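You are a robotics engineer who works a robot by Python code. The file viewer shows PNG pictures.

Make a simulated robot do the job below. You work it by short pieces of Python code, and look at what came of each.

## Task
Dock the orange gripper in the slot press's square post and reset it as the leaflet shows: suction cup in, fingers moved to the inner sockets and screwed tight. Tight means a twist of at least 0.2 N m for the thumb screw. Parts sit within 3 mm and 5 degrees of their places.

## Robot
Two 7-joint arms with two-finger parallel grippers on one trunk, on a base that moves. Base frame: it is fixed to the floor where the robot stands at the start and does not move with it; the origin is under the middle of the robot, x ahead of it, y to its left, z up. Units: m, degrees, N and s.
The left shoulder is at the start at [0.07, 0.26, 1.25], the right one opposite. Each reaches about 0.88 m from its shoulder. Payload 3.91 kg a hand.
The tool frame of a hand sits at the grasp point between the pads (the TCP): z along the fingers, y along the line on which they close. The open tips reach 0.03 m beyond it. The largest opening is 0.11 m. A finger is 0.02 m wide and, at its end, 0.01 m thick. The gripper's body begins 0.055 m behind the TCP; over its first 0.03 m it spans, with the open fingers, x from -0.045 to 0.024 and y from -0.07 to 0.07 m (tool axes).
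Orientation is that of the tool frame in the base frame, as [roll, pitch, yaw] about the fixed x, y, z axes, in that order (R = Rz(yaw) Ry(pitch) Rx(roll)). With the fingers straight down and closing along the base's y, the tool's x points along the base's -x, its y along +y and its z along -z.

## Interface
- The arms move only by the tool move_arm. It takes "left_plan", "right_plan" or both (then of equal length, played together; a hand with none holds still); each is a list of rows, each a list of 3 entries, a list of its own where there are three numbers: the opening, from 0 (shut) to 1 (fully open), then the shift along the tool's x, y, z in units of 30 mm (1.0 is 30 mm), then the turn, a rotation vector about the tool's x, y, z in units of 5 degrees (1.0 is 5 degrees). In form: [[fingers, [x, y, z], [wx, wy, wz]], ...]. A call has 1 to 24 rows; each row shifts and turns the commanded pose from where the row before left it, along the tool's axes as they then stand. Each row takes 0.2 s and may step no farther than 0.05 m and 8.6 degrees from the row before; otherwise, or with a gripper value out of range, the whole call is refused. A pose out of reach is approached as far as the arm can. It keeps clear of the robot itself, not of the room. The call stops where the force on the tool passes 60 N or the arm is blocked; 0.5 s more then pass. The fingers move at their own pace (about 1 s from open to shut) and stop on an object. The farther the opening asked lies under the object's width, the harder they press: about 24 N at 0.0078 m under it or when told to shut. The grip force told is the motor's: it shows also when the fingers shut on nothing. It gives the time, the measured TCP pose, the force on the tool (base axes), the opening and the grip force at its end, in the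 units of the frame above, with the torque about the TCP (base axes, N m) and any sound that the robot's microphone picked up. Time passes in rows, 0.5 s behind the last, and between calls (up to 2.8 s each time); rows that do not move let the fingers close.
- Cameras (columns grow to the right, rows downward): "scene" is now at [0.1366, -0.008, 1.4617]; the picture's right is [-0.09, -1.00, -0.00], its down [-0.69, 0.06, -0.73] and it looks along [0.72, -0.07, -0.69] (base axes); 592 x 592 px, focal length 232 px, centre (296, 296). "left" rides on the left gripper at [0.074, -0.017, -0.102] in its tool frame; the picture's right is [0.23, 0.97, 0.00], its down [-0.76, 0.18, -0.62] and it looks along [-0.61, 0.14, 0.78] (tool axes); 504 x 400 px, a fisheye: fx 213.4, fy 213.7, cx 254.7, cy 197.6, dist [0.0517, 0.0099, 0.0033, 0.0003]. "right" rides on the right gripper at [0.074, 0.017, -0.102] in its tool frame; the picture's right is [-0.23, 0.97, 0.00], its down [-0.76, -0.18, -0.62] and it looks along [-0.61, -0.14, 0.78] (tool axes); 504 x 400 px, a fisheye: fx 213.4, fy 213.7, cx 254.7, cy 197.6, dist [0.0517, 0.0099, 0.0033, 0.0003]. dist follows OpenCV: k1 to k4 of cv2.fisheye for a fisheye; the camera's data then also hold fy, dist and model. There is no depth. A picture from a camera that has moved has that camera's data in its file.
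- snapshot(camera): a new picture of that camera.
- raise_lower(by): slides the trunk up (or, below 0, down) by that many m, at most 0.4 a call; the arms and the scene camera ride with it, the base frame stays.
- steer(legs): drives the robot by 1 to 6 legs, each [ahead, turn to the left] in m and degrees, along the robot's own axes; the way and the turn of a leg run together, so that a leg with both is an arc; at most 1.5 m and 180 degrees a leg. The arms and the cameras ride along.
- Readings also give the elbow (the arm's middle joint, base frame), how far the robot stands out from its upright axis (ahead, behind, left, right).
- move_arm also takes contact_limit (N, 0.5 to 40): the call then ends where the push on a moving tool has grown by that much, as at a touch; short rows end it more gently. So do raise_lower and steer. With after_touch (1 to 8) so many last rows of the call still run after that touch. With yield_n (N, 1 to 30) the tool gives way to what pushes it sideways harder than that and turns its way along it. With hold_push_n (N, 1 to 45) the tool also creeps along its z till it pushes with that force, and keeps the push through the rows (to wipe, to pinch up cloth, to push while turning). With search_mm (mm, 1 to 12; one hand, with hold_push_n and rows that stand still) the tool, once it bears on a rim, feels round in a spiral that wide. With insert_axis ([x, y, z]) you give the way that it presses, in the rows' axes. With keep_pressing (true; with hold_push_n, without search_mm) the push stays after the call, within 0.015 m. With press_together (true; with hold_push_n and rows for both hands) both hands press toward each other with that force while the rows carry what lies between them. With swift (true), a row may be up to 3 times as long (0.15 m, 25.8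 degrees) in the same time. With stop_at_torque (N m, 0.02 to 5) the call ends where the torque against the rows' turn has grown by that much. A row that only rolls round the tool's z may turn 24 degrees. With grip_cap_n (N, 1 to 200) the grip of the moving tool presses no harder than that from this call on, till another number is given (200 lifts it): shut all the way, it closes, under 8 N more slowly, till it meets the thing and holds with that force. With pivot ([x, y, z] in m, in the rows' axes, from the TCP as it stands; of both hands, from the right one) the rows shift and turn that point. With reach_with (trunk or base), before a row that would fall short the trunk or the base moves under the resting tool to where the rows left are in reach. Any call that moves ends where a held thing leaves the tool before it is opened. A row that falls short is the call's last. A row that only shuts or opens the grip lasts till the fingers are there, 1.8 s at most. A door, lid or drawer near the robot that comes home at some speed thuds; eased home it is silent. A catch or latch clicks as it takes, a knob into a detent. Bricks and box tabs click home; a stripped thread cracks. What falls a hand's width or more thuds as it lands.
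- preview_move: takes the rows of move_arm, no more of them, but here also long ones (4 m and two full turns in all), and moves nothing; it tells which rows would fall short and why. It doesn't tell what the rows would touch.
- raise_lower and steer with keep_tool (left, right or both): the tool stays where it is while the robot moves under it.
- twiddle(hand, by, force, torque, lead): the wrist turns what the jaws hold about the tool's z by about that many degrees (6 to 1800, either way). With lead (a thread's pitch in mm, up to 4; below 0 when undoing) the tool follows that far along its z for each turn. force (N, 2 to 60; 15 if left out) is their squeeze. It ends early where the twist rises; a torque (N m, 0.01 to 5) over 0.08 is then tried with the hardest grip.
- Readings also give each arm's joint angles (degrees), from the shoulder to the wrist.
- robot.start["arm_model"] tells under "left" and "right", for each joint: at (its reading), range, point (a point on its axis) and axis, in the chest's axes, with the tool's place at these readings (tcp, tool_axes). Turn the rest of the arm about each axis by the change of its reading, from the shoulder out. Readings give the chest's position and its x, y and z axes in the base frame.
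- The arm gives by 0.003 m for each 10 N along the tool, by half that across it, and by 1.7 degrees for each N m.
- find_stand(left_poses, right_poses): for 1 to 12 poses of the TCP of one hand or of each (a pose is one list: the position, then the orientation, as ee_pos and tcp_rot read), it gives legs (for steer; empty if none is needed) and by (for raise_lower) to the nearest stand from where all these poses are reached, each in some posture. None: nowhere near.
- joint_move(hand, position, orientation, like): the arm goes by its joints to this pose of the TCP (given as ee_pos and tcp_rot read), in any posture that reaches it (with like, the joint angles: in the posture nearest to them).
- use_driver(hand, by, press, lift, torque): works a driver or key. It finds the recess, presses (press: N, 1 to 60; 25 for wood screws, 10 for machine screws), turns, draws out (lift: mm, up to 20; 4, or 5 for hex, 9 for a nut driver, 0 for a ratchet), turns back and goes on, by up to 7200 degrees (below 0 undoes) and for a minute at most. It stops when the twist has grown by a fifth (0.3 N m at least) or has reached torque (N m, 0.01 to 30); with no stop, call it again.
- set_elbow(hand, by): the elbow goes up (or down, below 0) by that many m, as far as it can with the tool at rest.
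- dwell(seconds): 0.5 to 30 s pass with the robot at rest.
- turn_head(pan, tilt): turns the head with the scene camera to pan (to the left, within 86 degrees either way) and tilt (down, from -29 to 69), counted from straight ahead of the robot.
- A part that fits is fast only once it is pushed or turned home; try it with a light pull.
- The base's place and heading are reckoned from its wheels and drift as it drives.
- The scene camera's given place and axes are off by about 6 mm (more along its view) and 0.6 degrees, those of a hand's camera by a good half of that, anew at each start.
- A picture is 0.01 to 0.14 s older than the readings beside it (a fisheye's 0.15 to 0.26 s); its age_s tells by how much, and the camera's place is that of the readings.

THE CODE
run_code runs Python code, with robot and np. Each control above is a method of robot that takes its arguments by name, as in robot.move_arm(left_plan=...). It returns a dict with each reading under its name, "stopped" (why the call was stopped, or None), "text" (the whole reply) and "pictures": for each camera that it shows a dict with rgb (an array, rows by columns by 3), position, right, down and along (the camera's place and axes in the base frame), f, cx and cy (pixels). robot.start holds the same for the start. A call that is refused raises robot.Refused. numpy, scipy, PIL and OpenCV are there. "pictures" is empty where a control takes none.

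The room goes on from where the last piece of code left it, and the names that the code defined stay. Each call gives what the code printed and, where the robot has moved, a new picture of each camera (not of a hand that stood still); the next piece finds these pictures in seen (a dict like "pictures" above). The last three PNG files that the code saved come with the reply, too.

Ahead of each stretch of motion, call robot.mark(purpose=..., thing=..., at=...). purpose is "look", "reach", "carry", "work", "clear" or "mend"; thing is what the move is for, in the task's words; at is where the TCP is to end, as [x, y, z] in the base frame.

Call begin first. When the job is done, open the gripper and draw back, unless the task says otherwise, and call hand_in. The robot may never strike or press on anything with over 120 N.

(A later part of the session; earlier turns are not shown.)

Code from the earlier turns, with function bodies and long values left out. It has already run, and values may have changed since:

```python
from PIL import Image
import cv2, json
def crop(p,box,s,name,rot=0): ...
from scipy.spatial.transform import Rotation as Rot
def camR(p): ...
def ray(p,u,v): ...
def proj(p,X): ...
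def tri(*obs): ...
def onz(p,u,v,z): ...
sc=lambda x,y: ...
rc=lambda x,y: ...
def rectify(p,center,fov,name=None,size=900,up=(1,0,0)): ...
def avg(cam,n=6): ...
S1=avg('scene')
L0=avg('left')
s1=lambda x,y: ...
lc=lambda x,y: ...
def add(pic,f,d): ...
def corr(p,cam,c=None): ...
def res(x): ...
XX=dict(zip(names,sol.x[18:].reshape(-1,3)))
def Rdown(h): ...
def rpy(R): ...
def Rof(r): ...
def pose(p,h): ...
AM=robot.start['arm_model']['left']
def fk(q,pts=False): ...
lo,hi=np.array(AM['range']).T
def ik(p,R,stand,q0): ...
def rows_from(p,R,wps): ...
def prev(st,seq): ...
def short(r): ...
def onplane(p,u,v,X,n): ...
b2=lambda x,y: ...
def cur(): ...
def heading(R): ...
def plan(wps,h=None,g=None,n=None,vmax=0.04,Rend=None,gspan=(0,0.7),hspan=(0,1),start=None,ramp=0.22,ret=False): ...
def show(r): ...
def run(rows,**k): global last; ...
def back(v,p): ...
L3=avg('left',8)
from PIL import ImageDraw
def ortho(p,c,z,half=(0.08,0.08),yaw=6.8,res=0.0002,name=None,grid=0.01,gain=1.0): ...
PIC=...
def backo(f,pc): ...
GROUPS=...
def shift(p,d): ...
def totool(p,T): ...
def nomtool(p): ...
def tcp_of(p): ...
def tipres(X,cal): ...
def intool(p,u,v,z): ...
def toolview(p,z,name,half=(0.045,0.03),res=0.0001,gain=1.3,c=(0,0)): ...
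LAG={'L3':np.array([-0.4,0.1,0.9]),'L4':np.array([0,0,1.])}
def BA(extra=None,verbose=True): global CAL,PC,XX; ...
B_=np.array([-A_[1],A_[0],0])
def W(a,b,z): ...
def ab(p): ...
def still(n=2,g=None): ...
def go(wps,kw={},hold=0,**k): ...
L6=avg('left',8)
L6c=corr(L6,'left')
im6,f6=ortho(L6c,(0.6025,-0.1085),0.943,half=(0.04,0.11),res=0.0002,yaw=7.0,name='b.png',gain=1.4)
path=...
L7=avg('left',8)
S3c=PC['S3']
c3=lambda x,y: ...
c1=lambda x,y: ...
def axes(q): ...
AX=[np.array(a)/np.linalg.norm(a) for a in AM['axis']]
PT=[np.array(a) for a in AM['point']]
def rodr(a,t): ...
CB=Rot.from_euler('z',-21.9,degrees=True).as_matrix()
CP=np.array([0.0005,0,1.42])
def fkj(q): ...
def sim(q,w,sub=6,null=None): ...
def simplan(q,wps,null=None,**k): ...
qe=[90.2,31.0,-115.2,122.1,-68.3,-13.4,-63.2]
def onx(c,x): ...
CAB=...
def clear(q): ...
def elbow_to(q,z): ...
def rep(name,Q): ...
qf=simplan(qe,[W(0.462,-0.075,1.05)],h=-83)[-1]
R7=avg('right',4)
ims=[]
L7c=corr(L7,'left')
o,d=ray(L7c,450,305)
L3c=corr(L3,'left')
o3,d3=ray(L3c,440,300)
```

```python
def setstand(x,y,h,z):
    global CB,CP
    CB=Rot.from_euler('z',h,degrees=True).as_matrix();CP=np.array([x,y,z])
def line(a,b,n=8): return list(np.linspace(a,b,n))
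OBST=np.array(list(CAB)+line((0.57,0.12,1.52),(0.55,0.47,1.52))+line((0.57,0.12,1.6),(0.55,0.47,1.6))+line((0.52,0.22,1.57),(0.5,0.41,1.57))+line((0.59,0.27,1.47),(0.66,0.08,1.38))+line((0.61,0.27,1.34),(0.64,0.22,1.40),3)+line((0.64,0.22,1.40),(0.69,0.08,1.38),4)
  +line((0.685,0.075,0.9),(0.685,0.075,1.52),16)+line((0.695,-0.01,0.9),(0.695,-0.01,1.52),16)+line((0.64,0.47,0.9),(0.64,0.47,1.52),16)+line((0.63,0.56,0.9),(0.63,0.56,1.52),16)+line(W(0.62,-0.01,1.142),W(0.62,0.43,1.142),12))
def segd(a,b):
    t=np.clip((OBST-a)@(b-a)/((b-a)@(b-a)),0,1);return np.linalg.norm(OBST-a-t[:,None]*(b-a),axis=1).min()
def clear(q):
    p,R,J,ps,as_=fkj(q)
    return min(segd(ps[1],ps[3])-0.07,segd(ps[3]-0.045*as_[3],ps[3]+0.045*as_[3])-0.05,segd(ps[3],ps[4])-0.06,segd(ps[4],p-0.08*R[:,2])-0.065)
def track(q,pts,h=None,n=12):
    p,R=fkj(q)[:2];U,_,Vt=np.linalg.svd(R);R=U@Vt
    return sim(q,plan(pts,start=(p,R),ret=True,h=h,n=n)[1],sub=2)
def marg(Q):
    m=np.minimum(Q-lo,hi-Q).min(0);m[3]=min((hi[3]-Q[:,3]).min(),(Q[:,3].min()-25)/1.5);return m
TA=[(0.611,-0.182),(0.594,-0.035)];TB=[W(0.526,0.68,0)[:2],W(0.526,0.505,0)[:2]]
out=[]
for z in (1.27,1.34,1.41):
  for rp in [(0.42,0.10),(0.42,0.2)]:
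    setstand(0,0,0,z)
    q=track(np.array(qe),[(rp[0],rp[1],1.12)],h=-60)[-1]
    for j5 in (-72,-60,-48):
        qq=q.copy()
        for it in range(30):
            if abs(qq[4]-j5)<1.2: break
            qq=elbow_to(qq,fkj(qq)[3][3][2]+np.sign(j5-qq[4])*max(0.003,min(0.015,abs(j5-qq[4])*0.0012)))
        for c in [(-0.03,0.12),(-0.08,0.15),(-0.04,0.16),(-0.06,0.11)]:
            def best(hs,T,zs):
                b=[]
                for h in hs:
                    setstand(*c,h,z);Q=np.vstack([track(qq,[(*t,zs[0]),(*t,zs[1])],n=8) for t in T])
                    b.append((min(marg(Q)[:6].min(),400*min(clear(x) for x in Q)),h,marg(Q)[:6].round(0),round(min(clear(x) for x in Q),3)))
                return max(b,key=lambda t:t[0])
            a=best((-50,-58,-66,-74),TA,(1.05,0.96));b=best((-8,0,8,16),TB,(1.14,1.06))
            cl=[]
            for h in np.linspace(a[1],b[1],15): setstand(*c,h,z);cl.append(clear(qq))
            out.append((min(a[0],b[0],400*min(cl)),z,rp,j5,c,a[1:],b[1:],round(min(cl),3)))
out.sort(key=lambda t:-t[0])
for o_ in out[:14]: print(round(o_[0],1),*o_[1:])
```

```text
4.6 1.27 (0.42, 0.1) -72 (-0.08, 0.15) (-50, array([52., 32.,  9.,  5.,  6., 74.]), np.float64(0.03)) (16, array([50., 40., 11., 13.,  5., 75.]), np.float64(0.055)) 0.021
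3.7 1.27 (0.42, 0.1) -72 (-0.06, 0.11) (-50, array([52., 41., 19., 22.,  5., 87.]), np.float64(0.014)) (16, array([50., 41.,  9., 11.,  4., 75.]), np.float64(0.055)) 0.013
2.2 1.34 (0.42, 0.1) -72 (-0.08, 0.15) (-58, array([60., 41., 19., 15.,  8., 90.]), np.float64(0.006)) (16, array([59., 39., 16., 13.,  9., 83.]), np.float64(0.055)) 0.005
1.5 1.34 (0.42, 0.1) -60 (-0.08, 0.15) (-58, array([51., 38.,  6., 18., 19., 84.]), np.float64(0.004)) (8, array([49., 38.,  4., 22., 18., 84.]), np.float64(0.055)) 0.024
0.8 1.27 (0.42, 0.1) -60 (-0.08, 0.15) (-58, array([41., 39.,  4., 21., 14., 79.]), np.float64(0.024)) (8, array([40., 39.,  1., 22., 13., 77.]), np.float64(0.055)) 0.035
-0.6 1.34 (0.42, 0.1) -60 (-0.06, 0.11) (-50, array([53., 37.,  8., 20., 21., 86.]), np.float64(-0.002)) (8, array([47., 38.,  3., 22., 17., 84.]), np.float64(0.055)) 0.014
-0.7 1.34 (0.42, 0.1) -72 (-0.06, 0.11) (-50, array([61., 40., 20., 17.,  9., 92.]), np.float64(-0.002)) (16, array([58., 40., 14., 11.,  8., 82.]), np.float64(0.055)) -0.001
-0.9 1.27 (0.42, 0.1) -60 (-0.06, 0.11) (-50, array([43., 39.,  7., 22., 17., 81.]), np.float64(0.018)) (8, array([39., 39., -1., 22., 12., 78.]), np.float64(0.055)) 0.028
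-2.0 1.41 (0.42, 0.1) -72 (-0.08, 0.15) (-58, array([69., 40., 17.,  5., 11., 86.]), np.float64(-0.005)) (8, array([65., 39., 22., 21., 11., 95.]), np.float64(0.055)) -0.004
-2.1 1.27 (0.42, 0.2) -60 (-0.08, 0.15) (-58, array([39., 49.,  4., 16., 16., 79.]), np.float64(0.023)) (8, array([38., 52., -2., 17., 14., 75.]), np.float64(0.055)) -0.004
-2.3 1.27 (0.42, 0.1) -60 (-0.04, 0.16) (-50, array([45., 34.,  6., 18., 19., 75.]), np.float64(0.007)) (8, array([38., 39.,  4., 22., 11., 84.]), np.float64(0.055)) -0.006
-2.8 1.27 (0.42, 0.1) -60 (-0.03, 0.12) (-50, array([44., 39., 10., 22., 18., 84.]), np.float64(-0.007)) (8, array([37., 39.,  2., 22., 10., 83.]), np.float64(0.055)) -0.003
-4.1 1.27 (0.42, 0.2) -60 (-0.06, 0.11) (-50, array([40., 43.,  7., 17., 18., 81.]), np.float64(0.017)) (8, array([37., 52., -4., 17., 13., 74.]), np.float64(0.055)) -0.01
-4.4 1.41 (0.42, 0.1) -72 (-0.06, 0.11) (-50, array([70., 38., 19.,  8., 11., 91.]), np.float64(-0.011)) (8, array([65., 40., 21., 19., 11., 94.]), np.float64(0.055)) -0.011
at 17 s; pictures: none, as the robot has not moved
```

```python
def usearm(a):
    global AM,AX,PT
    AM=robot.start['arm_model'][a];AX=[np.array(x)/np.linalg.norm(x) for x in AM['axis']];PT=[np.array(x) for x in AM['point']]
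def rep(name,Q):
    E=np.array([fkj(q)[3][3] for q in Q]);e=CB.T@(E[-1]-CP)
    print(f'  {name:8s} clr {min(clear(q) for q in Q):.3f} marg',np.minimum(Q-lo,hi-Q).min(0).round(0),'end',Q[-1].round(0),'elb',E[-1].round(2),'rel',e.round(2),'rad %.3f'%np.hypot(*e[:2]));return Q[-1]
def rel(x,y,z): return np.r_[(CB@[x,y,0]+CP)[:2],z]
ZT=1.17
usearm('left');setstand(0,0,-21.9,1.42)
q=rep('backoff',track(np.array(qe),[W(0.462,-0.08,1.05),W(0.42,-0.13,1.06)],h=-90))
pk,Rk=fkj(q)[:2];Q=[]
for z in np.linspace(1.42,ZT,15): setstand(0,0,-21.9,z);q=sim(q,[(0,pk,Rk)],sub=3)[-1];Q.append(q);c_=clear(q);print(round(c_,3),end=' ')
print();rep('lower',np.array(Q[-1:]))
qL=rep('carry',track(q,[rel(0.31,0.09,ZT+0.01)],h=-112))
for h in np.arange(-22,95,8): setstand(0,0,h,ZT);print(round(clear(qL),3),end=' ')
print()
setstand(-0.02,0.59,7,ZT)
q=rep('dock',track(qL,[W(0.49,0.592,1.11),W(0.526,0.592,1.046)],h=-83))
for b in(0.68,0.505): rep('fing',track(q,[W(0.526,b,1.13),W(0.526,b,1.07)],h=-83))
setstand(0.09,-0.17,7,ZT);rep('screwL',track(qL,[(0.594,-0.035,1.05),(0.594,-0.035,0.96)],h=-83))
print('right');usearm('right');setstand(0,0,6,ZT)
q=rep('cup',track(np.array(AM['at']),[(0.6025,-0.1085,1.05),(0.6025,-0.1085,0.965)],h=97))
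for cp_ in [(0.30,-0.17,ZT+0.04),(0.29,-0.15,ZT+0.06),(0.31,-0.13,ZT+0.03)]:
    setstand(0,0,6,ZT);qR=rep('carry',track(q,[(0.6025,-0.1085,1.05),rel(*cp_)],h=97))
    for h in np.arange(6,95,8): setstand(0,0,h,ZT);print(round(clear(qR),3),end=' ')
    print()
setstand(-0.02,0.59,7,ZT)
for b in(0.592,0.505): rep('post',track(qR,[W(0.526,b,1.13),W(0.526,b,1.07)],h=97))
setstand(0.09,-0.17,7,ZT);rep('screwR',track(qR,[(0.611,-0.182,1.05),(0.611,-0.182,0.96)],h=97))
usearm('left')
```

```text
backoff  clr -0.017 marg [ 80.  34.  32.  22.  14. 102. 106.] end [  90.   11. -111.  110.  -70.   -7.  -61.] elb [0.53 0.12 1.41] rel [ 0.45  0.31 -0.01] rad 0.542
0.034 0.037 0.04 0.04 0.041 0.042 0.045 0.047 0.051 0.055 0.06 0.065 0.071 0.072 0.072 
  lower    clr 0.072 marg [ 52.  38.  52.  28.   4.  90. 116.] end [118.  15. -95. 116. -80.  25. -56.] elb [0.5  0.16 1.34] rel [0.4  0.33 0.17] rad 0.519
  carry    clr 0.066 marg [ 36.  38.  53.  15.   3.  67. 113.] end [134.  17. -77. 129. -78.  48. -59.] elb [0.44 0.19 1.43] rel [0.33 0.34 0.26] rad 0.478
0.066 0.052 0.068 0.112 0.174 0.236 0.25 0.274 0.305 0.343 0.384 0.426 0.47 0.513 0.556 
  dock     clr 0.123 marg [36. 24. 45. 16.  3. 68. 87.] end [ 118.    1. -102.   96.  -76.   27.  -85.] elb [0.36 0.87 1.34] rel [0.41 0.24 0.17] rad 0.471
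  fing     clr 0.125 marg [43. 24. 45. 38.  3. 80. 80.] end [ 121.   14. -102.  106.  -78.   28.  -88.] elb [0.33 0.96 1.36] rel [0.39 0.32 0.19] rad 0.509
  fing     clr 0.056 marg [43.  9. 45. 49.  4. 74. 79.] end [ 121.  -13. -102.   78.  -77.   34.  -88.] elb [0.34 0.78 1.35] rel [0.38 0.15 0.18] rad 0.410
  screwL   clr 0.038 marg [37. 32. 39. 16.  0. 68. 75.] end [ 108.    9. -108.   96.  -74.   16.  -94.] elb [0.48 0.17 1.28] rel [0.43 0.29 0.11] rad 0.521
right
  cup      clr 0.071 marg [28. 38. 32. 13.  3. 68.  8.] end [ 108.   17. -113.   83.  -75.   19. -116.] elb [ 0.46 -0.3   1.27] rel [ 0.43 -0.34  0.1 ] rad 0.546
  carry    clr 0.071 marg [31. 39. 35. 11. -7. 59. 52.] end [139.  30. -77. 133. -82.  56. -69.] elb [ 0.33 -0.39  1.43] rel [ 0.29 -0.42  0.26] rad 0.512
0.327 0.292 0.266 0.229 0.168 0.127 0.1 0.053 0.043 0.04 0.019 0.038 
  carry    clr 0.071 marg [29. 38. 35. 14. -8. 56. 52.] end [141.  27. -75. 130. -84.  59. -68.] elb [ 0.33 -0.37  1.45] rel [ 0.29 -0.4   0.28] rad 0.494
0.335 0.306 0.282 0.227 0.173 0.141 0.094 0.052 0.049 0.042 0.036 0.058 
  carry    clr 0.071 marg [34. 38. 35. 14. -6. 63. 52.] end [136.  23. -77. 130. -82.  52. -65.] elb [ 0.35 -0.35  1.43] rel [ 0.31 -0.38  0.26] rad 0.495
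0.299 0.272 0.255 0.2 0.153 0.126 0.077 0.053 0.059 0.041 0.04 0.082 
  post     clr 0.079 marg [34. 22. 47. 15. -1. 64. 79.] end [ 120.   -0. -100.   93.  -78.   29.  -86.] elb [0.41 0.41 1.35] rel [ 0.4  -0.23  0.18] rad 0.461
  post     clr 0.041 marg [34. 35. 48. 15. -3. 64. 78.] end [119.  13. -99. 104. -81.  27. -88.] elb [0.42 0.33 1.35] rel [ 0.4  -0.31  0.18] rad 0.509
  screwR   clr 0.127 marg [34. 33. 41. 15. -2. 64. 75.] end [ 107.   10. -106.   96.  -75.   16.  -94.] elb [ 0.56 -0.41  1.27] rel [ 0.43 -0.29  0.1 ] rad 0.524
at 17 s; pictures: none, as the robot has not moved
```

```python
robot.mark(purpose="mend",thing="orange gripper",at=[float(v) for v in W(0.42,-0.13,1.06)])
r=go([W(0.462,-0.08,1.05),W(0.42,-0.13,1.06)],h=-90,n=8)
if r['stopped'] is None:
    r=robot.raise_lower(by=-0.25,keep_tool='left');last=r;print(r['text'])
```

```text
stopped: None
t: 18.7 | left_ee_pos: [0.4332, -0.0743, 1.0603] | left_tcp_rot: [-180.0, -0.1, -89.8] | left_wrist_force: [0.0, -0.5, -7.2] | left_ft_torque: [-0.01, -0.01, -0.02] | left_width: 0.0358 | left_gripper_force: 24.1 | left_joint angles: [89.7, 12.2, -110.2, 110.7, -71.0, -7.4, -60.5] | left_elbow: [0.531, 0.1198, 1.4025] | left joints allow a turn about the tool's z of: [110.0, -230.0] | the left forearm leant on something, up to 8 N | robot x, y, heading: [0.0012, 0.0017, -21.8] | chest position: [0.002, -0.0, 1.4198] | stops so far: 1
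t: 22.9
left_ee_pos: [0.4335, -0.0754, 1.0608]
left_tcp_rot: [-180.0, 0.0, -89.8]
left_wrist_force: [-0.3, 0.4, -7.4]
left_ft_torque: [0.03, -0.01, -0.02]
left_width: 0.0358
left_gripper_force: 24.1
left_joint angles: [118.1, 15.7, -94.4, 116.4, -80.5, 25.7, -56.0]
left_elbow: [0.4953, 0.1604, 1.3458]
right_ee_pos: [0.2454, -0.3, 1.173]
right_tcp_rot: [179.9, 0.2, 157.9]
right_wrist_force: [-0.4, 0.7, -0.2]
right_ft_torque: [0.0, 0.04, -0.02]
right_width: 0.1101
right_gripper_force: 0.2
right_joint angles: [142.1, 32.3, -94.2, 132.8, -74.5, 48.0, -164.3]
right_elbow: [0.0953, -0.5065, 1.4316]
trunk travel left (down, up): [-0.679, 0.261]
robot x, y, heading: [0.0012, 0.0017, -21.8]
stands out: [0.498, 0.284, 0.394, 0.501]
chest position: [0.0012, -0.0016, 1.1688]
chest axes: [[0.9275, -0.3737, -0.0008], [0.3737, 0.9275, 0.0], [0.0007, -0.0003, 1.0]]
head pan, tilt: [27.0, 42.0]
stops so far: 1
at 23 s; pictures: scene, right, left
```

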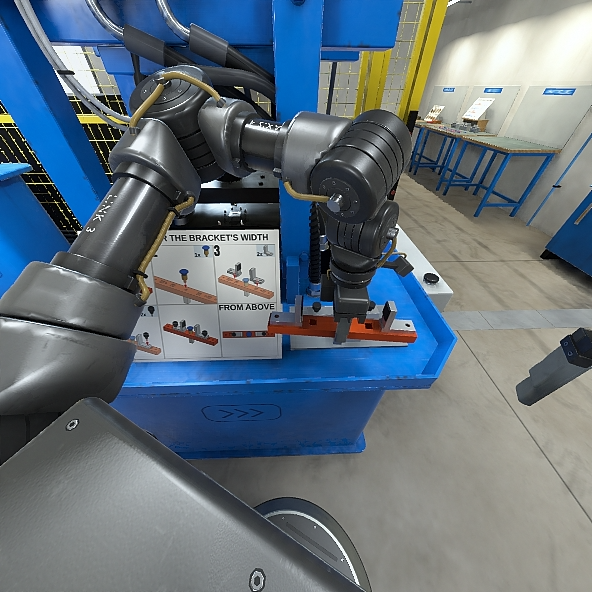

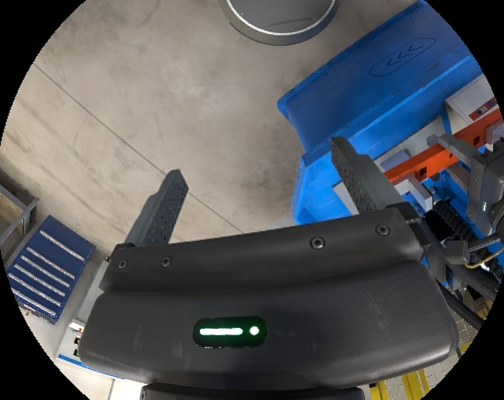

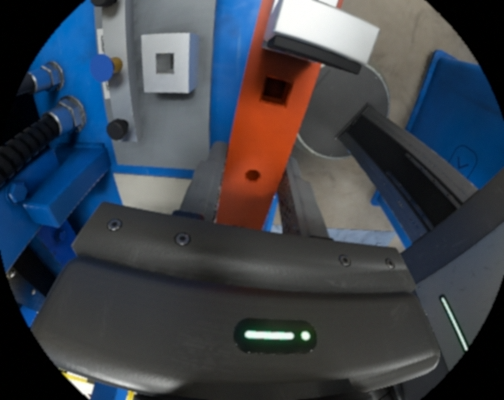

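```python
S8=avg('scene',8);L8=avg('left',8);S8c=corr(S8,'scene');L8c=corr(L8,'left')
crop(S8,(20,0,290,150),4.4,'a.png')
crop(S8,(260,285,430,365),7,'b.png')
im8,f8=ortho(L8c,(0.5725,-0.1125),0.943,half=(0.075,0.11),res=0.0002,yaw=7.0,name='c.png',gain=1.4)
```

```text
at 23 s; pictures: a.png, b.png, c.png
```

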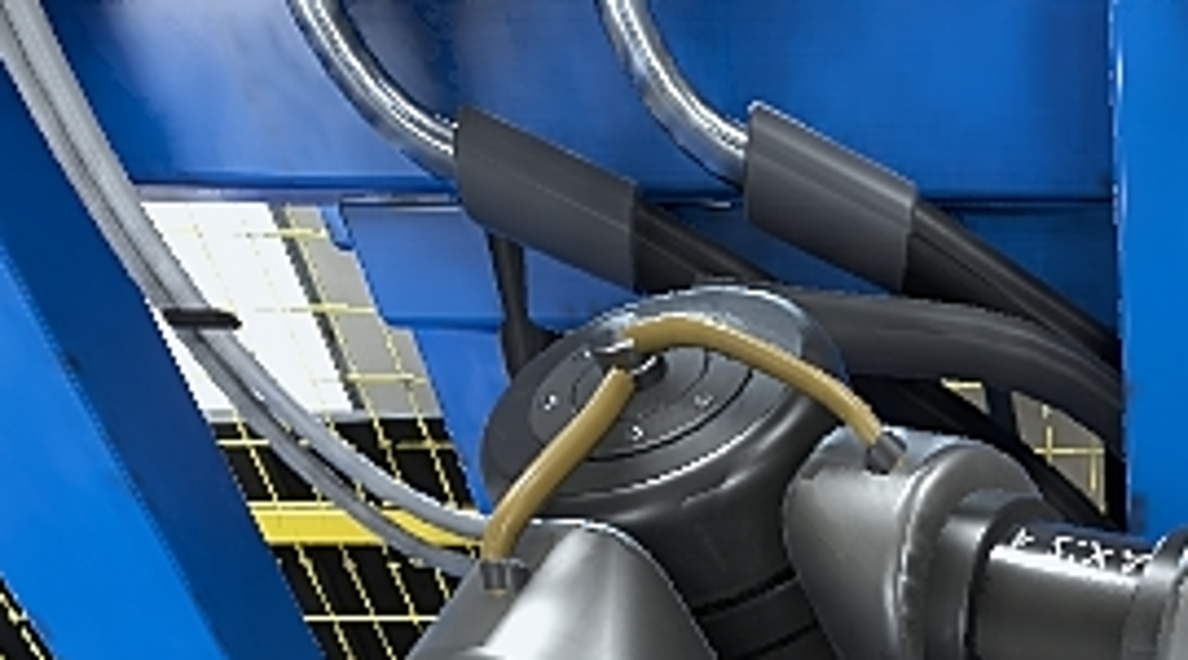

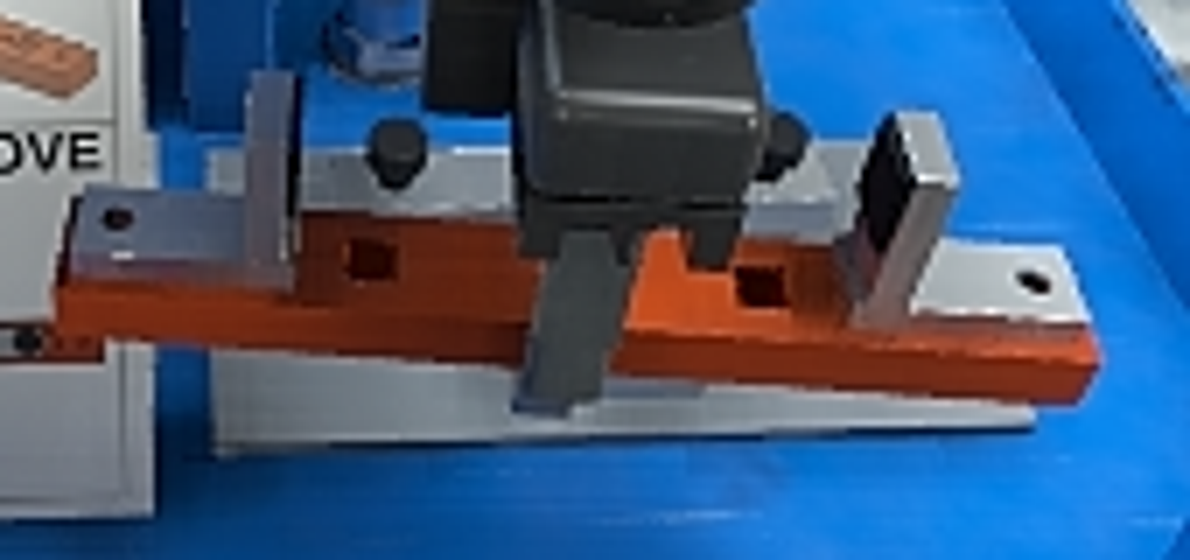

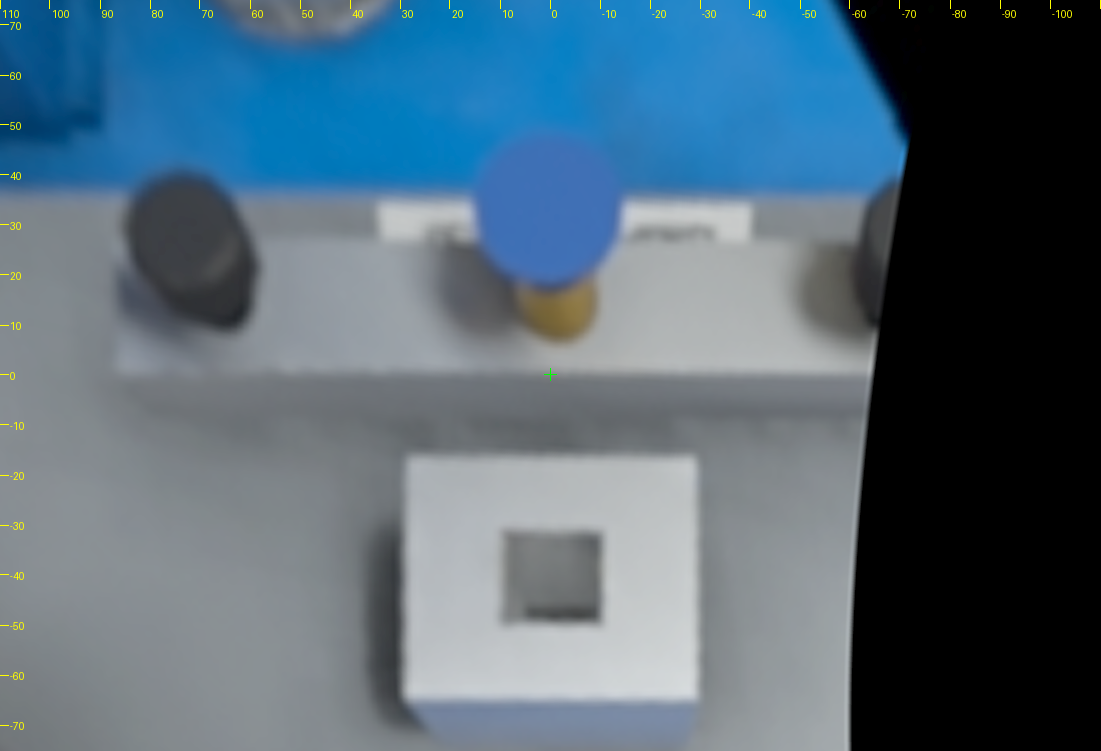

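```python
c8=lambda x,y:(S8c,20+x/4.4-.5,y/4.4-.5)
for n_,a,b in [('tie',(262,637),(200,319)),('h1a',(422,340),(457,150)),('h1b',(565,378),(635,240)),('h2a',(675,355),(748,160)),('h2b',(812,388),(910,240))]: print(n_,tri(c3(*a),c8(*b)))
p,R=cur()
b8=lambda x,y:(S8c,260+x/7-.5,285+y/7-.5)
print('tang bottom',onplane(*b8(540,411),p-[0.009,0,0],np.array([1.,0,0]))-p,'bar bottom',onplane(*b8(480,365),p-[0.018,0,0],np.array([1.,0,0]))-p,'bar top',onplane(*b8(480,315),p-[0.018,0,0],np.array([1.,0,0]))-p)
for n_,u in dict(upTopIn=(918,186),upTopOut=(960,187),footIn=(855,327),footTop=(910,308),footEndTop=(1092,322),barEnd=(1100,358),LupTopOut=(245,135),LupBot=(292,288),LfootEnd=(68,256),LbarEnd=(57,290)).items(): print(n_,(onplane(*b8(*u),p-[0.014,0,0],np.array([1.,0,0]))-p).round(4))
add('L8',backo(f8,L8c),dict(cup=(549,208),scrL=(180,227),blockTL=(402,700),blockTR=(699,700)));PIC['L8']=(L8,'left',1)
add('L6',backo(f6,L6c),dict(cup=(537.5,188),scrL=(173,194),scrR=(921,194)));PIC['L6']=(L6,'left',1);LAG['L6']=np.array([0,0,-1.])
add('S8',lambda x,y:(0,260+x/7-.5,285+y/7-.5),dict(scrL=(398,137),plateFL=(215,455),leafBR=(153,517)));PIC['S8']=(S8,'scene',1)
GROUPS.append(['scrL','scrR'])
BA(tipres,('hole','cup','scrR','scrL','blockTL','plateFL','phole'))
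```

```text
tie (array([0.5242, 0.319 , 1.3929]), [0.0007, 0.0007])
h1a (array([0.6888, 0.3212, 1.4445]), [0.0007, 0.0007])
h1b (array([0.7109, 0.2716, 1.4226]), [0.0006, 0.0006])
h2a (array([0.6898, 0.2091, 1.4419]), [0.0005, 0.0005])
h2b (array([0.71  , 0.1568, 1.4227]), [0.001, 0.001])
tang bottom [-0.009       0.00088198 -0.06342764] bar bottom [-0.018      0.0213279 -0.0330225] bar top [-0.018       0.02341782 -0.01212868]
upTopIn [-0.014  -0.0759  0.0418]
upTopOut [-0.014  -0.0856  0.0423]
footIn [-0.014  -0.0744 -0.0113]
footTop [-0.014  -0.0861 -0.0023]
footEndTop [-0.014  -0.1321 -0.0029]
barEnd [-0.014  -0.1389 -0.0169]
LupTopOut [-0.014   0.0862  0.0445]
LupBot [-0.014   0.0734 -0.0111]
LfootEnd [-0.014   0.1334 -0.0044]
LbarEnd [-0.014   0.1374 -0.0187]
cost 42.37101978758108 drift [-0.0003  0.0006 -0.0031] lag {'L3': np.float64(0.0008), 'L4': np.float64(0.0037), 'L6': np.float64(0.002)}
{'scene': array([ 0.002 , -0.0002,  0.0009, -0.0018,  0.0091, -0.0027]), 'left': array([ 0.0001,  0.0009,  0.0045, -0.0059,  0.0096,  0.0003]), 'right': array([-0.0003,  0.0008, -0.0001, -0.0083,  0.    , -0.0059])} sd left [0.0005 0.0008 0.0011 0.0025 0.0024 0.0019]
blockTL [ 0.5056 -0.0901  0.9378] [0.5 0.8 1.5]
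cup [ 0.6026 -0.1086  0.9473] [0.5 0.8 1.4]
hole [ 0.5336 -0.1172  0.9589] [0.4 0.7 1.2]
phole [0.4501 0.6561 1.0128] [3.8 8.3 4.8]
plateFL [0.4738 0.0265 0.8978] [1.3 0.8 2.4]
scrL [ 0.594  -0.0342  0.9414] [0.7 1.  1.6]
scrR [ 0.6119 -0.1823  0.9414] [0.7 0.8 1.7]
at 23 s; pictures: none, as the robot has not moved
```

```python
OBST=np.array(list(CAB)+line((0.57,0.12,1.52),(0.55,0.47,1.52))+line((0.57,0.12,1.6),(0.55,0.47,1.6))+line((0.52,0.22,1.57),(0.5,0.41,1.57))+line((0.675,0.32,1.445),(0.70,0.1,1.40))+line((0.61,0.27,1.34),(0.64,0.22,1.40),3)+line((0.64,0.22,1.40),(0.69,0.08,1.38),4)
  +line((0.685,0.075,0.9),(0.685,0.075,1.52),16)+line((0.695,-0.01,0.9),(0.695,-0.01,1.52),16)+line((0.64,0.47,0.9),(0.64,0.47,1.52),16)+line((0.63,0.56,0.9),(0.63,0.56,1.52),16)+line(W(0.62,-0.01,1.142),W(0.62,0.43,1.142),12))
def legs_poses(s,legs,n=14):
    x,y,h=s;out=[]
    for d,t in legs:
        for i in range(n):
            hm=np.radians(h+t/n/2);x+=d/n*np.cos(hm);y+=d/n*np.sin(hm);h+=t/n;out.append((x,y,h))
    return out
def driveclear(s,legs,qL,qR,z=None):
    res=[]
    for a,q in(('left',qL),('right',qR)):
        usearm(a);c=[]
        for ps in legs_poses(s,legs): setstand(*ps,z or ZT);c.append(clear(q))
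        res.append(round(min(c),3))
    return res,np.round(ps,3)
SB=(-0.02,0.60,7);SA=(0.07,-0.17,7)
for dz in (0.04,0.06):
    print(dz);usearm('left');setstand(0,0,-21.9,ZT)
    q=np.array(last['left_joint angles']);q=elbow_to(q,fkj(q)[3][3][2]+dz);rep('elbow',q[None])
    qL=rep('carry',track(q,[rel(0.31,0.09,ZT+0.0)],h=-112))
    setstand(*SB,ZT);q=rep('dock',track(qL,[W(0.49,0.592,1.11),W(0.526,0.592,1.046)],h=-83))
    for b in(0.68,0.505): rep('fing',track(q,[W(0.526,b,1.13),W(0.526,b,1.07)],h=-83))
    setstand(*SA,ZT);rep('screwL',track(qL,[(0.594,-0.035,1.05),(0.594,-0.035,0.96)],h=-83))
    usearm('right');setstand(0,0,6,ZT)
    q=np.array(last['right_joint angles']);q=elbow_to(q,fkj(q)[3][3][2]+dz);rep('Relbow',q[None])
    q=rep('cup',track(q,[(0.6025,-0.1085,1.05),(0.6025,-0.1085,0.965)],h=97))
    qR=rep('carry',track(q,[(0.6025,-0.1085,1.05),rel(0.31,-0.15,ZT+0.03)],h=150))
    setstand(*SB,ZT)
    for b in(0.592,0.505): rep('post',track(qR,[W(0.526,b,1.13),W(0.526,b,1.07)],h=97))
    setstand(*SA,ZT);rep('screwR',track(qR,[(0.611,-0.182,1.05),(0.611,-0.182,0.96)],h=97))
    print(driveclear((0,0,-22),[[0,114],[0.6,0],[0,-85]],qL,qR),driveclear(SB,[[0,-90.3],[0.775,0],[0,90.3]],qL,qR),driveclear(SA,[[0,89.7],[0.775,0],[0,-89.7]],qL,qR))
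```

```text
0.04
  elbow    clr 0.075 marg [ 44.  38.  41.  27.  16.  87. 118.] end [ 126.   15. -106.  117.  -68.   28.  -54.] elb [0.47 0.16 1.38] rel [0.38 0.33 0.21] rad 0.499
  carry    clr 0.063 marg [ 29.  38.  42.  14.  16.  69. 115.] end [141.  18. -89. 130. -65.  46. -57.] elb [0.41 0.21 1.46] rel [0.3  0.35 0.29] rad 0.460
  dock     clr 0.123 marg [29. 21. 36. 15. 17. 69. 91.] end [ 124.   -2. -111.   97.  -64.   32.  -81.] elb [0.34 0.86 1.37] rel [0.39 0.22 0.2 ] rad 0.445
  fing     clr 0.125 marg [36. 21. 34. 38. 16. 75. 84.] end [ 128.   11. -113.  106.  -65.   32.  -85.] elb [0.31 0.95 1.39] rel [0.37 0.3  0.22] rad 0.481
  fing     clr 0.056 marg [37.  7. 36. 48. 17. 67. 85.] end [ 127.  -15. -111.   80.  -65.   40.  -83.] elb [0.32 0.78 1.37] rel [0.36 0.13 0.2 ] rad 0.387
  screwL   clr 0.039 marg [29. 28. 28. 15. 13. 69. 75.] end [ 114.    5. -119.   92.  -62.   23.  -94.] elb [0.46 0.15 1.31] rel [0.42 0.27 0.14] rad 0.501
  Relbow   clr 0.292 marg [16. 53. 35. 11. 25. 67.  8.] end [ 154.   30. -112.  133.  -59.   48. -164.] elb [ 0.27 -0.4   1.47] rel [ 0.23 -0.42  0.3 ] rad 0.482
  cup      clr 0.071 marg [17. 35. 19. 13. 18. 67.  8.] end [ 114.   14. -125.   86.  -63.   25. -111.] elb [ 0.45 -0.28  1.31] rel [ 0.42 -0.33  0.14] rad 0.532
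  carry    clr 0.071 marg [18. 36. 21. 12. 14. 62. 39.] end [ 152.   27.  -99.  132.  -62.   53. -120.] elb [ 0.28 -0.38  1.48] rel [ 0.24 -0.41  0.31] rad 0.472
  post     clr 0.097 marg [19. 23. 36. 13. 17. 62. 52.] end [ 127.    0. -110.   97.  -65.   34.  -82.] elb [0.39 0.42 1.39] rel [ 0.38 -0.23  0.22] rad 0.445
  post     clr 0.056 marg [19. 35. 34. 13. 16. 62. 52.] end [ 128.   12. -112.  107.  -66.   31.  -85.] elb [0.39 0.33 1.39] rel [ 0.37 -0.31  0.22] rad 0.487
  screwR   clr 0.127 marg [19. 29. 28. 14. 17. 63. 50.] end [ 114.    7. -119.   93.  -62.   22.  -94.] elb [ 0.52 -0.39  1.31] rel [ 0.42 -0.28  0.14] rad 0.505
([np.float64(0.066), np.float64(0.04)], array([-0.021,  0.6  ,  7.   ])) ([np.float64(0.058), np.float64(0.22)], array([ 0.07, -0.17,  7.  ])) ([np.float64(0.155), np.float64(0.023)], array([-0.02,  0.6 ,  7.  ]))
0.06
  elbow    clr 0.085 marg [ 40.  36.  36.  26.  22.  86. 118.] end [ 130.   13. -111.  118.  -62.   29.  -54.] elb [0.46 0.16 1.4 ] rel [0.36 0.32 0.23] rad 0.485
  carry    clr 0.066 marg [ 24.  37.  36.  14.  22.  68. 115.] end [146.  18. -96. 130. -58.  47. -57.] elb [0.39 0.22 1.47] rel [0.28 0.35 0.3 ] rad 0.446
  dock     clr 0.123 marg [24. 20. 31. 15. 24. 69. 94.] end [ 127.   -3. -116.   98.  -57.   34.  -78.] elb [0.33 0.86 1.39] rel [0.38 0.21 0.22] rad 0.433
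  fing     clr 0.125 marg [33. 20. 29. 37. 23. 73. 86.] end [ 132.    9. -118.  107.  -58.   33.  -83.] elb [0.3  0.94 1.41] rel [0.36 0.29 0.24] rad 0.467
  fing     clr 0.056 marg [35.  7. 31. 47. 23. 65. 89.] end [ 129.  -16. -115.   81.  -59.   43.  -80.] elb [0.32 0.77 1.39] rel [0.35 0.13 0.22] rad 0.378
  screwL   clr 0.039 marg [25. 27. 22. 15. 20. 69. 78.] end [ 117.    4. -125.   93.  -56.   25.  -91.] elb [0.45 0.14 1.32] rel [0.42 0.26 0.15] rad 0.491
  Relbow   clr 0.292 marg [10. 50. 26. 11. 34. 67.  8.] end [ 160.   27. -121.  133.  -50.   48. -164.] elb [ 0.25 -0.39  1.49] rel [ 0.2  -0.41  0.32] rad 0.458
  cup      clr 0.071 marg [11. 34. 13. 13. 27. 67.  8.] end [ 117.   13. -131.   87.  -57.   28. -108.] elb [ 0.44 -0.28  1.32] rel [ 0.41 -0.32  0.15] rad 0.522
  carry    clr 0.071 marg [12. 34. 15. 12. 22. 62. 42.] end [ 158.   26. -108.  132.  -54.   53. -120.] elb [ 0.25 -0.37  1.49] rel [ 0.21 -0.4   0.32] rad 0.452
  post     clr 0.101 marg [13. 22. 31. 13. 26. 62. 53.] end [ 130.   -1. -116.   98.  -58.   36.  -80.] elb [0.37 0.42 1.4 ] rel [ 0.37 -0.23  0.23] rad 0.431
  post     clr 0.056 marg [13. 33. 28. 13. 25. 62. 52.] end [ 132.   11. -119.  108.  -58.   33.  -84.] elb [0.37 0.34 1.41] rel [ 0.36 -0.3   0.24] rad 0.471
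  screwR   clr 0.127 marg [13. 28. 22. 14. 26. 62. 52.] end [ 117.    5. -125.   94.  -55.   25.  -91.] elb [ 0.51 -0.38  1.33] rel [ 0.42 -0.27  0.16] rad 0.493
([np.float64(0.08), np.float64(0.051)], array([-0.021,  0.6  ,  7.   ])) ([np.float64(0.063), np.float64(0.22)], array([ 0.07, -0.17,  7.  ])) ([np.float64(0.175), np.float64(0.03)], array([-0.02,  0.6 ,  7.  ]))
at 23 s; pictures: none, as the robot has not moved
```

```python
usearm('left');setstand(0,0,-21.9,ZT);cpL=rel(0.31,0.09,ZT)
robot.mark(purpose="carry",thing="orange gripper",at=[float(v) for v in cpL])
r=robot.set_elbow(hand='left',by=0.045);last=r;show(r)
r=go([cpL],h=-112,n=7)
if r and r['stopped'] is None:
    robot.mark(purpose="reach",thing="suction cup",at=[0.6026,-0.1086,0.962])
    r=robot.steer(legs=[[0.0,28.0]]);last=r;print(r['text'])
```

```text
stopped: None
t: 23.8 | left_ee_pos: [0.4331, -0.0758, 1.0608] | left_tcp_rot: [-180.0, -0.1, -89.9] | left_wrist_force: [-0.2, 0.3, -8.5] | left_ft_torque: [0.01, 0.0, 0.02] | left_width: 0.0358 | left_gripper_force: 24.3 | left_joint angles: [126.5, 14.3, -106.6, 117.3, -67.1, 28.1, -54.3] | left_elbow: [0.4695, 0.1612, 1.3877] | robot x, y, heading: [0.0012, 0.0017, -21.8] | chest position: [-0.0, 0.0005, 1.1695] | stops so far: 1
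stopped: None
t: 25.6 | left_ee_pos: [0.319, -0.0303, 1.1696] | left_tcp_rot: [-179.9, 0.1, -112.1] | left_wrist_force: [0.0, 0.2, -7.1] | left_ft_torque: [0.03, -0.01, 0.03] | left_width: 0.0358 | left_gripper_force: 24.5 | left_joint angles: [142.0, 18.1, -90.1, 130.7, -63.9, 46.5, -56.1] | left_elbow: [0.4062, 0.2104, 1.4599] | left joints allow a turn about the tool's z of: [110.0, -220.0] | robot x, y, heading: [0.0012, 0.0017, -21.8] | chest position: [0.0009, -0.0012, 1.1693] | stops so far: 1
t: 27.8
left_ee_pos: [0.2978, 0.1249, 1.1706]
left_tcp_rot: [180.0, 0.0, -83.6]
left_wrist_force: [0.6, 0.4, -7.5]
left_ft_torque: [-0.03, -0.01, 0.0]
left_width: 0.0358
left_gripper_force: 23.4
left_joint angles: [142.0, 18.1, -90.1, 130.6, -64.0, 46.5, -56.2]
left_elbow: [0.2571, 0.3803, 1.4594]
right_ee_pos: [0.358, -0.1478, 1.1724]
right_tcp_rot: [180.0, 0.1, -173.6]
right_wrist_force: [0.6, -0.3, -1.5]
right_ft_torque: [-0.01, -0.02, -0.03]
right_width: 0.1101
right_gripper_force: 0.0
right_joint angles: [142.0, 32.3, -94.2, 132.8, -74.5, 47.8, -164.2]
right_elbow: [0.3263, -0.4009, 1.4332]
trunk travel left (down, up): [-0.679, 0.261]
robot x, y, heading: [0.0021, -0.003, 6.6]
stands out: [0.389, 0.284, 0.414, 0.501]
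chest position: [-0.0, 0.0021, 1.1699]
chest axes: [[0.9939, 0.1106, -0.0005], [-0.1106, 0.9939, -0.0005], [0.0005, 0.0005, 1.0]]
head pan, tilt: [27.0, 42.0]
stops so far: 1
at 28 s; pictures: scene, right, left
```

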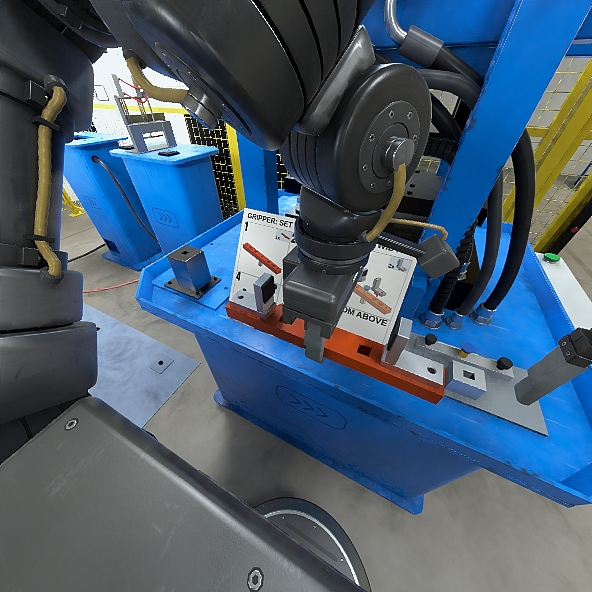

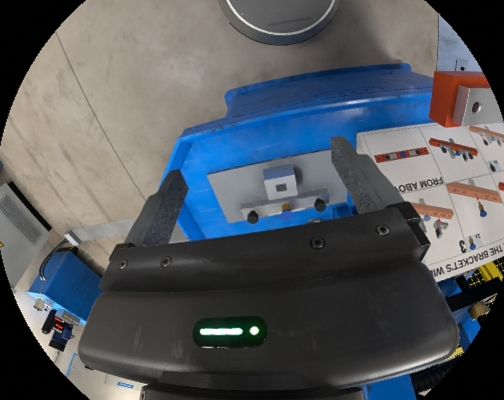

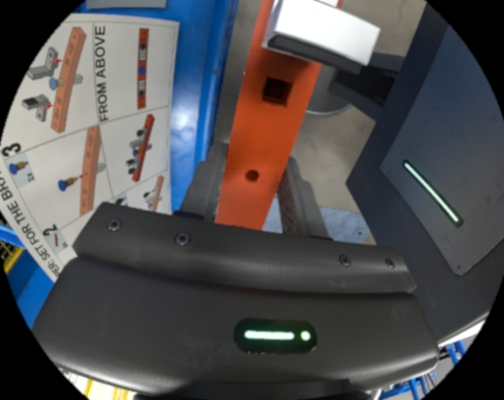

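```python
R9=avg('right',8);L9=avg('left',8);S9=avg('scene',8);R9c=corr(R9,'right');L9c=corr(L9,'left')
def planeview(p,O,ex,ey,w,h,res,name):
    uu,vv=np.meshgrid(np.arange(int(w/res)),np.arange(int(h/res)))
    m=proj(p,O+uu[...,None]*res*ex+vv[...,None]*res*ey).astype(np.float32)
    im=cv2.remap(p['rgb'],m[...,0],m[...,1],cv2.INTER_CUBIC);Image.fromarray(im).save(name)
up=W(0.173,0,0.245);up/=np.linalg.norm(up)
planeview(L9c,XX['leafBR']+0.29*B_+0.31*up,-B_,-up,0.30,0.32,0.0003,'a.png')
im9,f9=ortho(R9c,(0.5725,-0.1125),0.943,half=(0.075,0.11),res=0.0002,yaw=7.0,name='b.png',gain=1.2)
crop(S9,(140,225,250,320),9,'c.png')
```

```text
at 28 s; pictures: a.png, b.png, c.png
```

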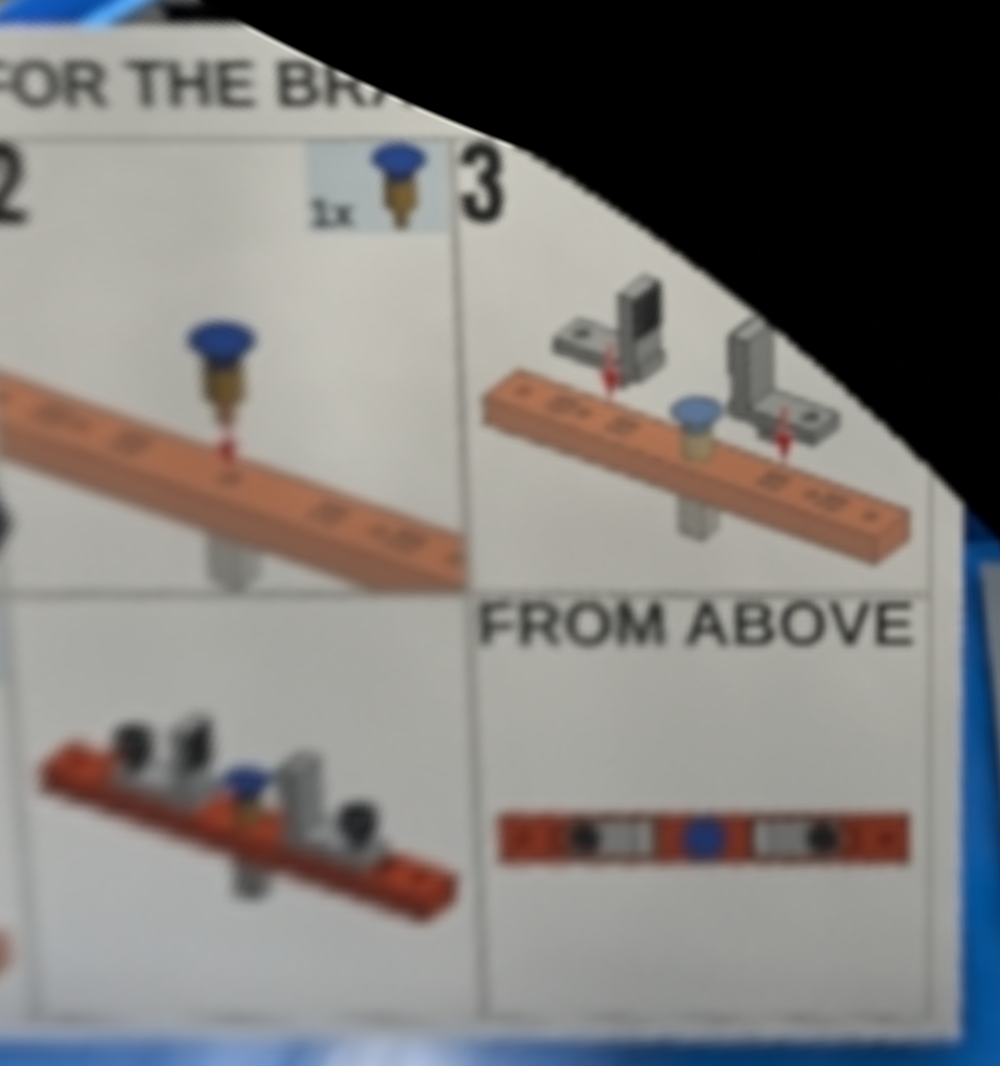

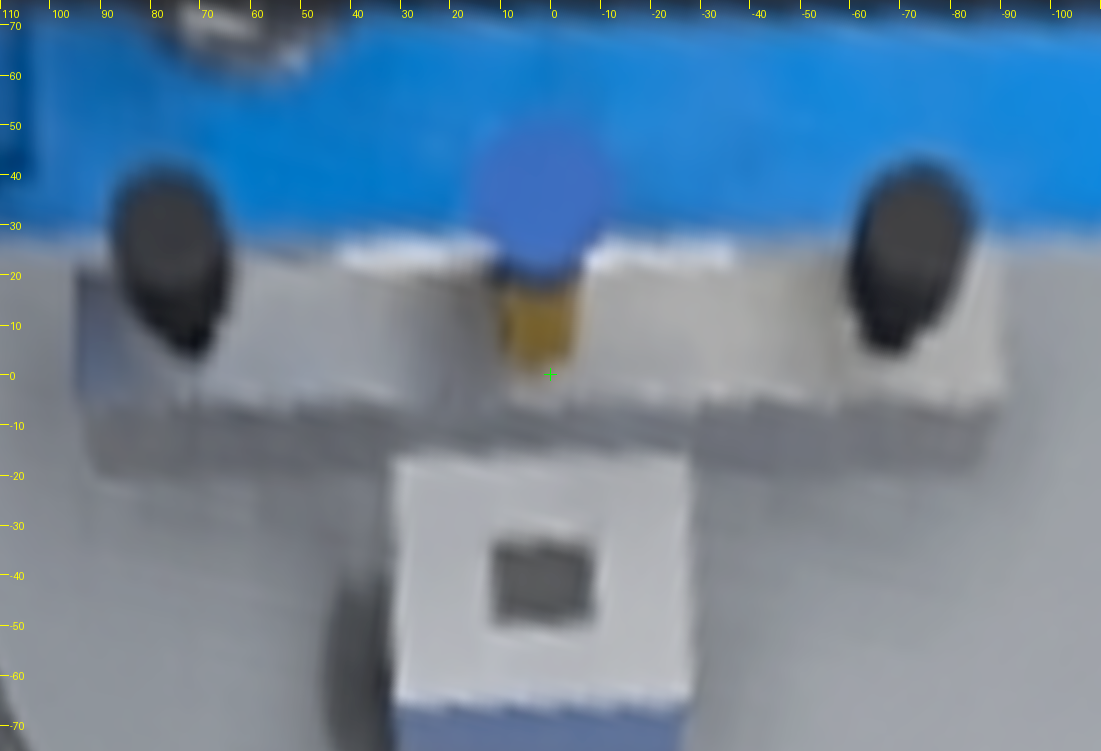

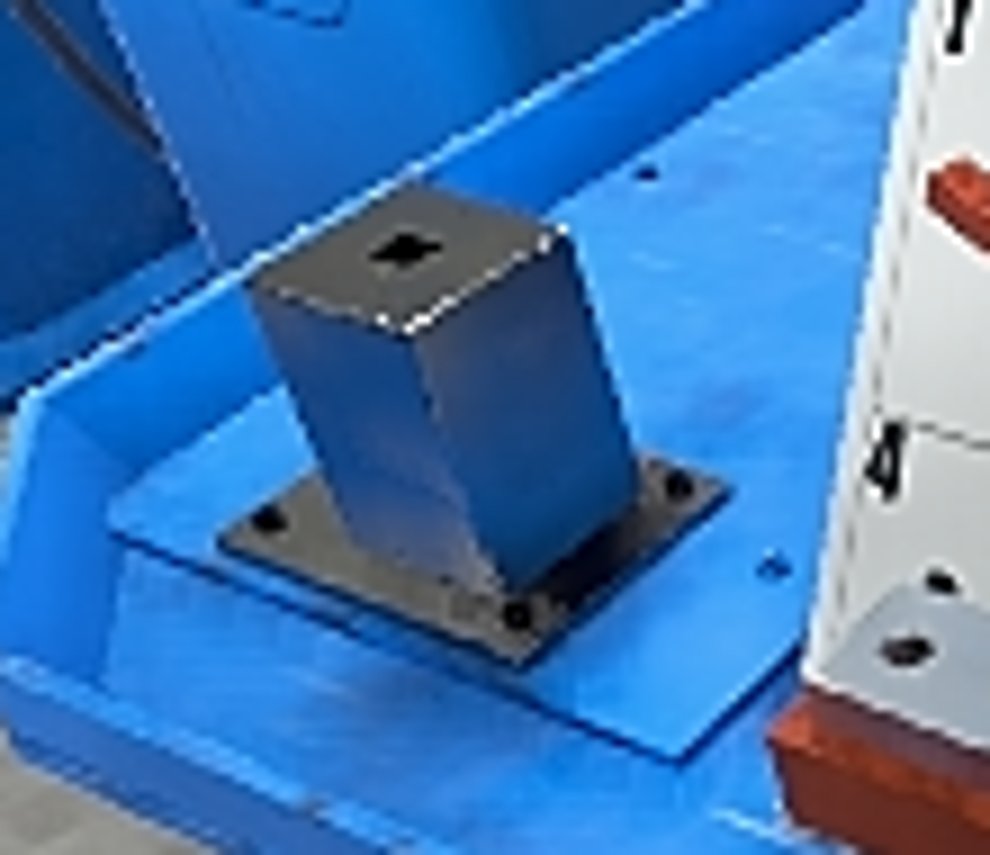

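```python
def overlay(p,polys,s=2,box=None):
    I=Image.fromarray(p['rgb']);I=I.resize((I.width*s,I.height*s),Image.BICUBIC);D=ImageDraw.Draw(I)
    for P_ in polys:
        u=(proj(p,np.array(P_))+0.5)*s
        D.line([tuple(x) for x in u],fill=(255,0,255))
        for x in u: D.ellipse([x[0]-2,x[1]-2,x[0]+2,x[1]+2],outline=(255,255,0))
    return I if box is None else I.crop([b*s for b in box])
hs=[line((0.69,-0.03,0.9),(0.69,-0.03,1.25),8),line((0.712,-0.086,0.9),(0.712,-0.086,1.25),8),line((0.695,-0.01,0.9),(0.695,-0.01,1.25),2)]
overlay(PC['L3'],hs).save('a.png');overlay(corr(S9,'scene'),hs,3,(380,80,592,420)).save('b.png');overlay(PC['L8'],hs).save('c.png')
```

```text
at 28 s; pictures: a.png, b.png, c.png
```

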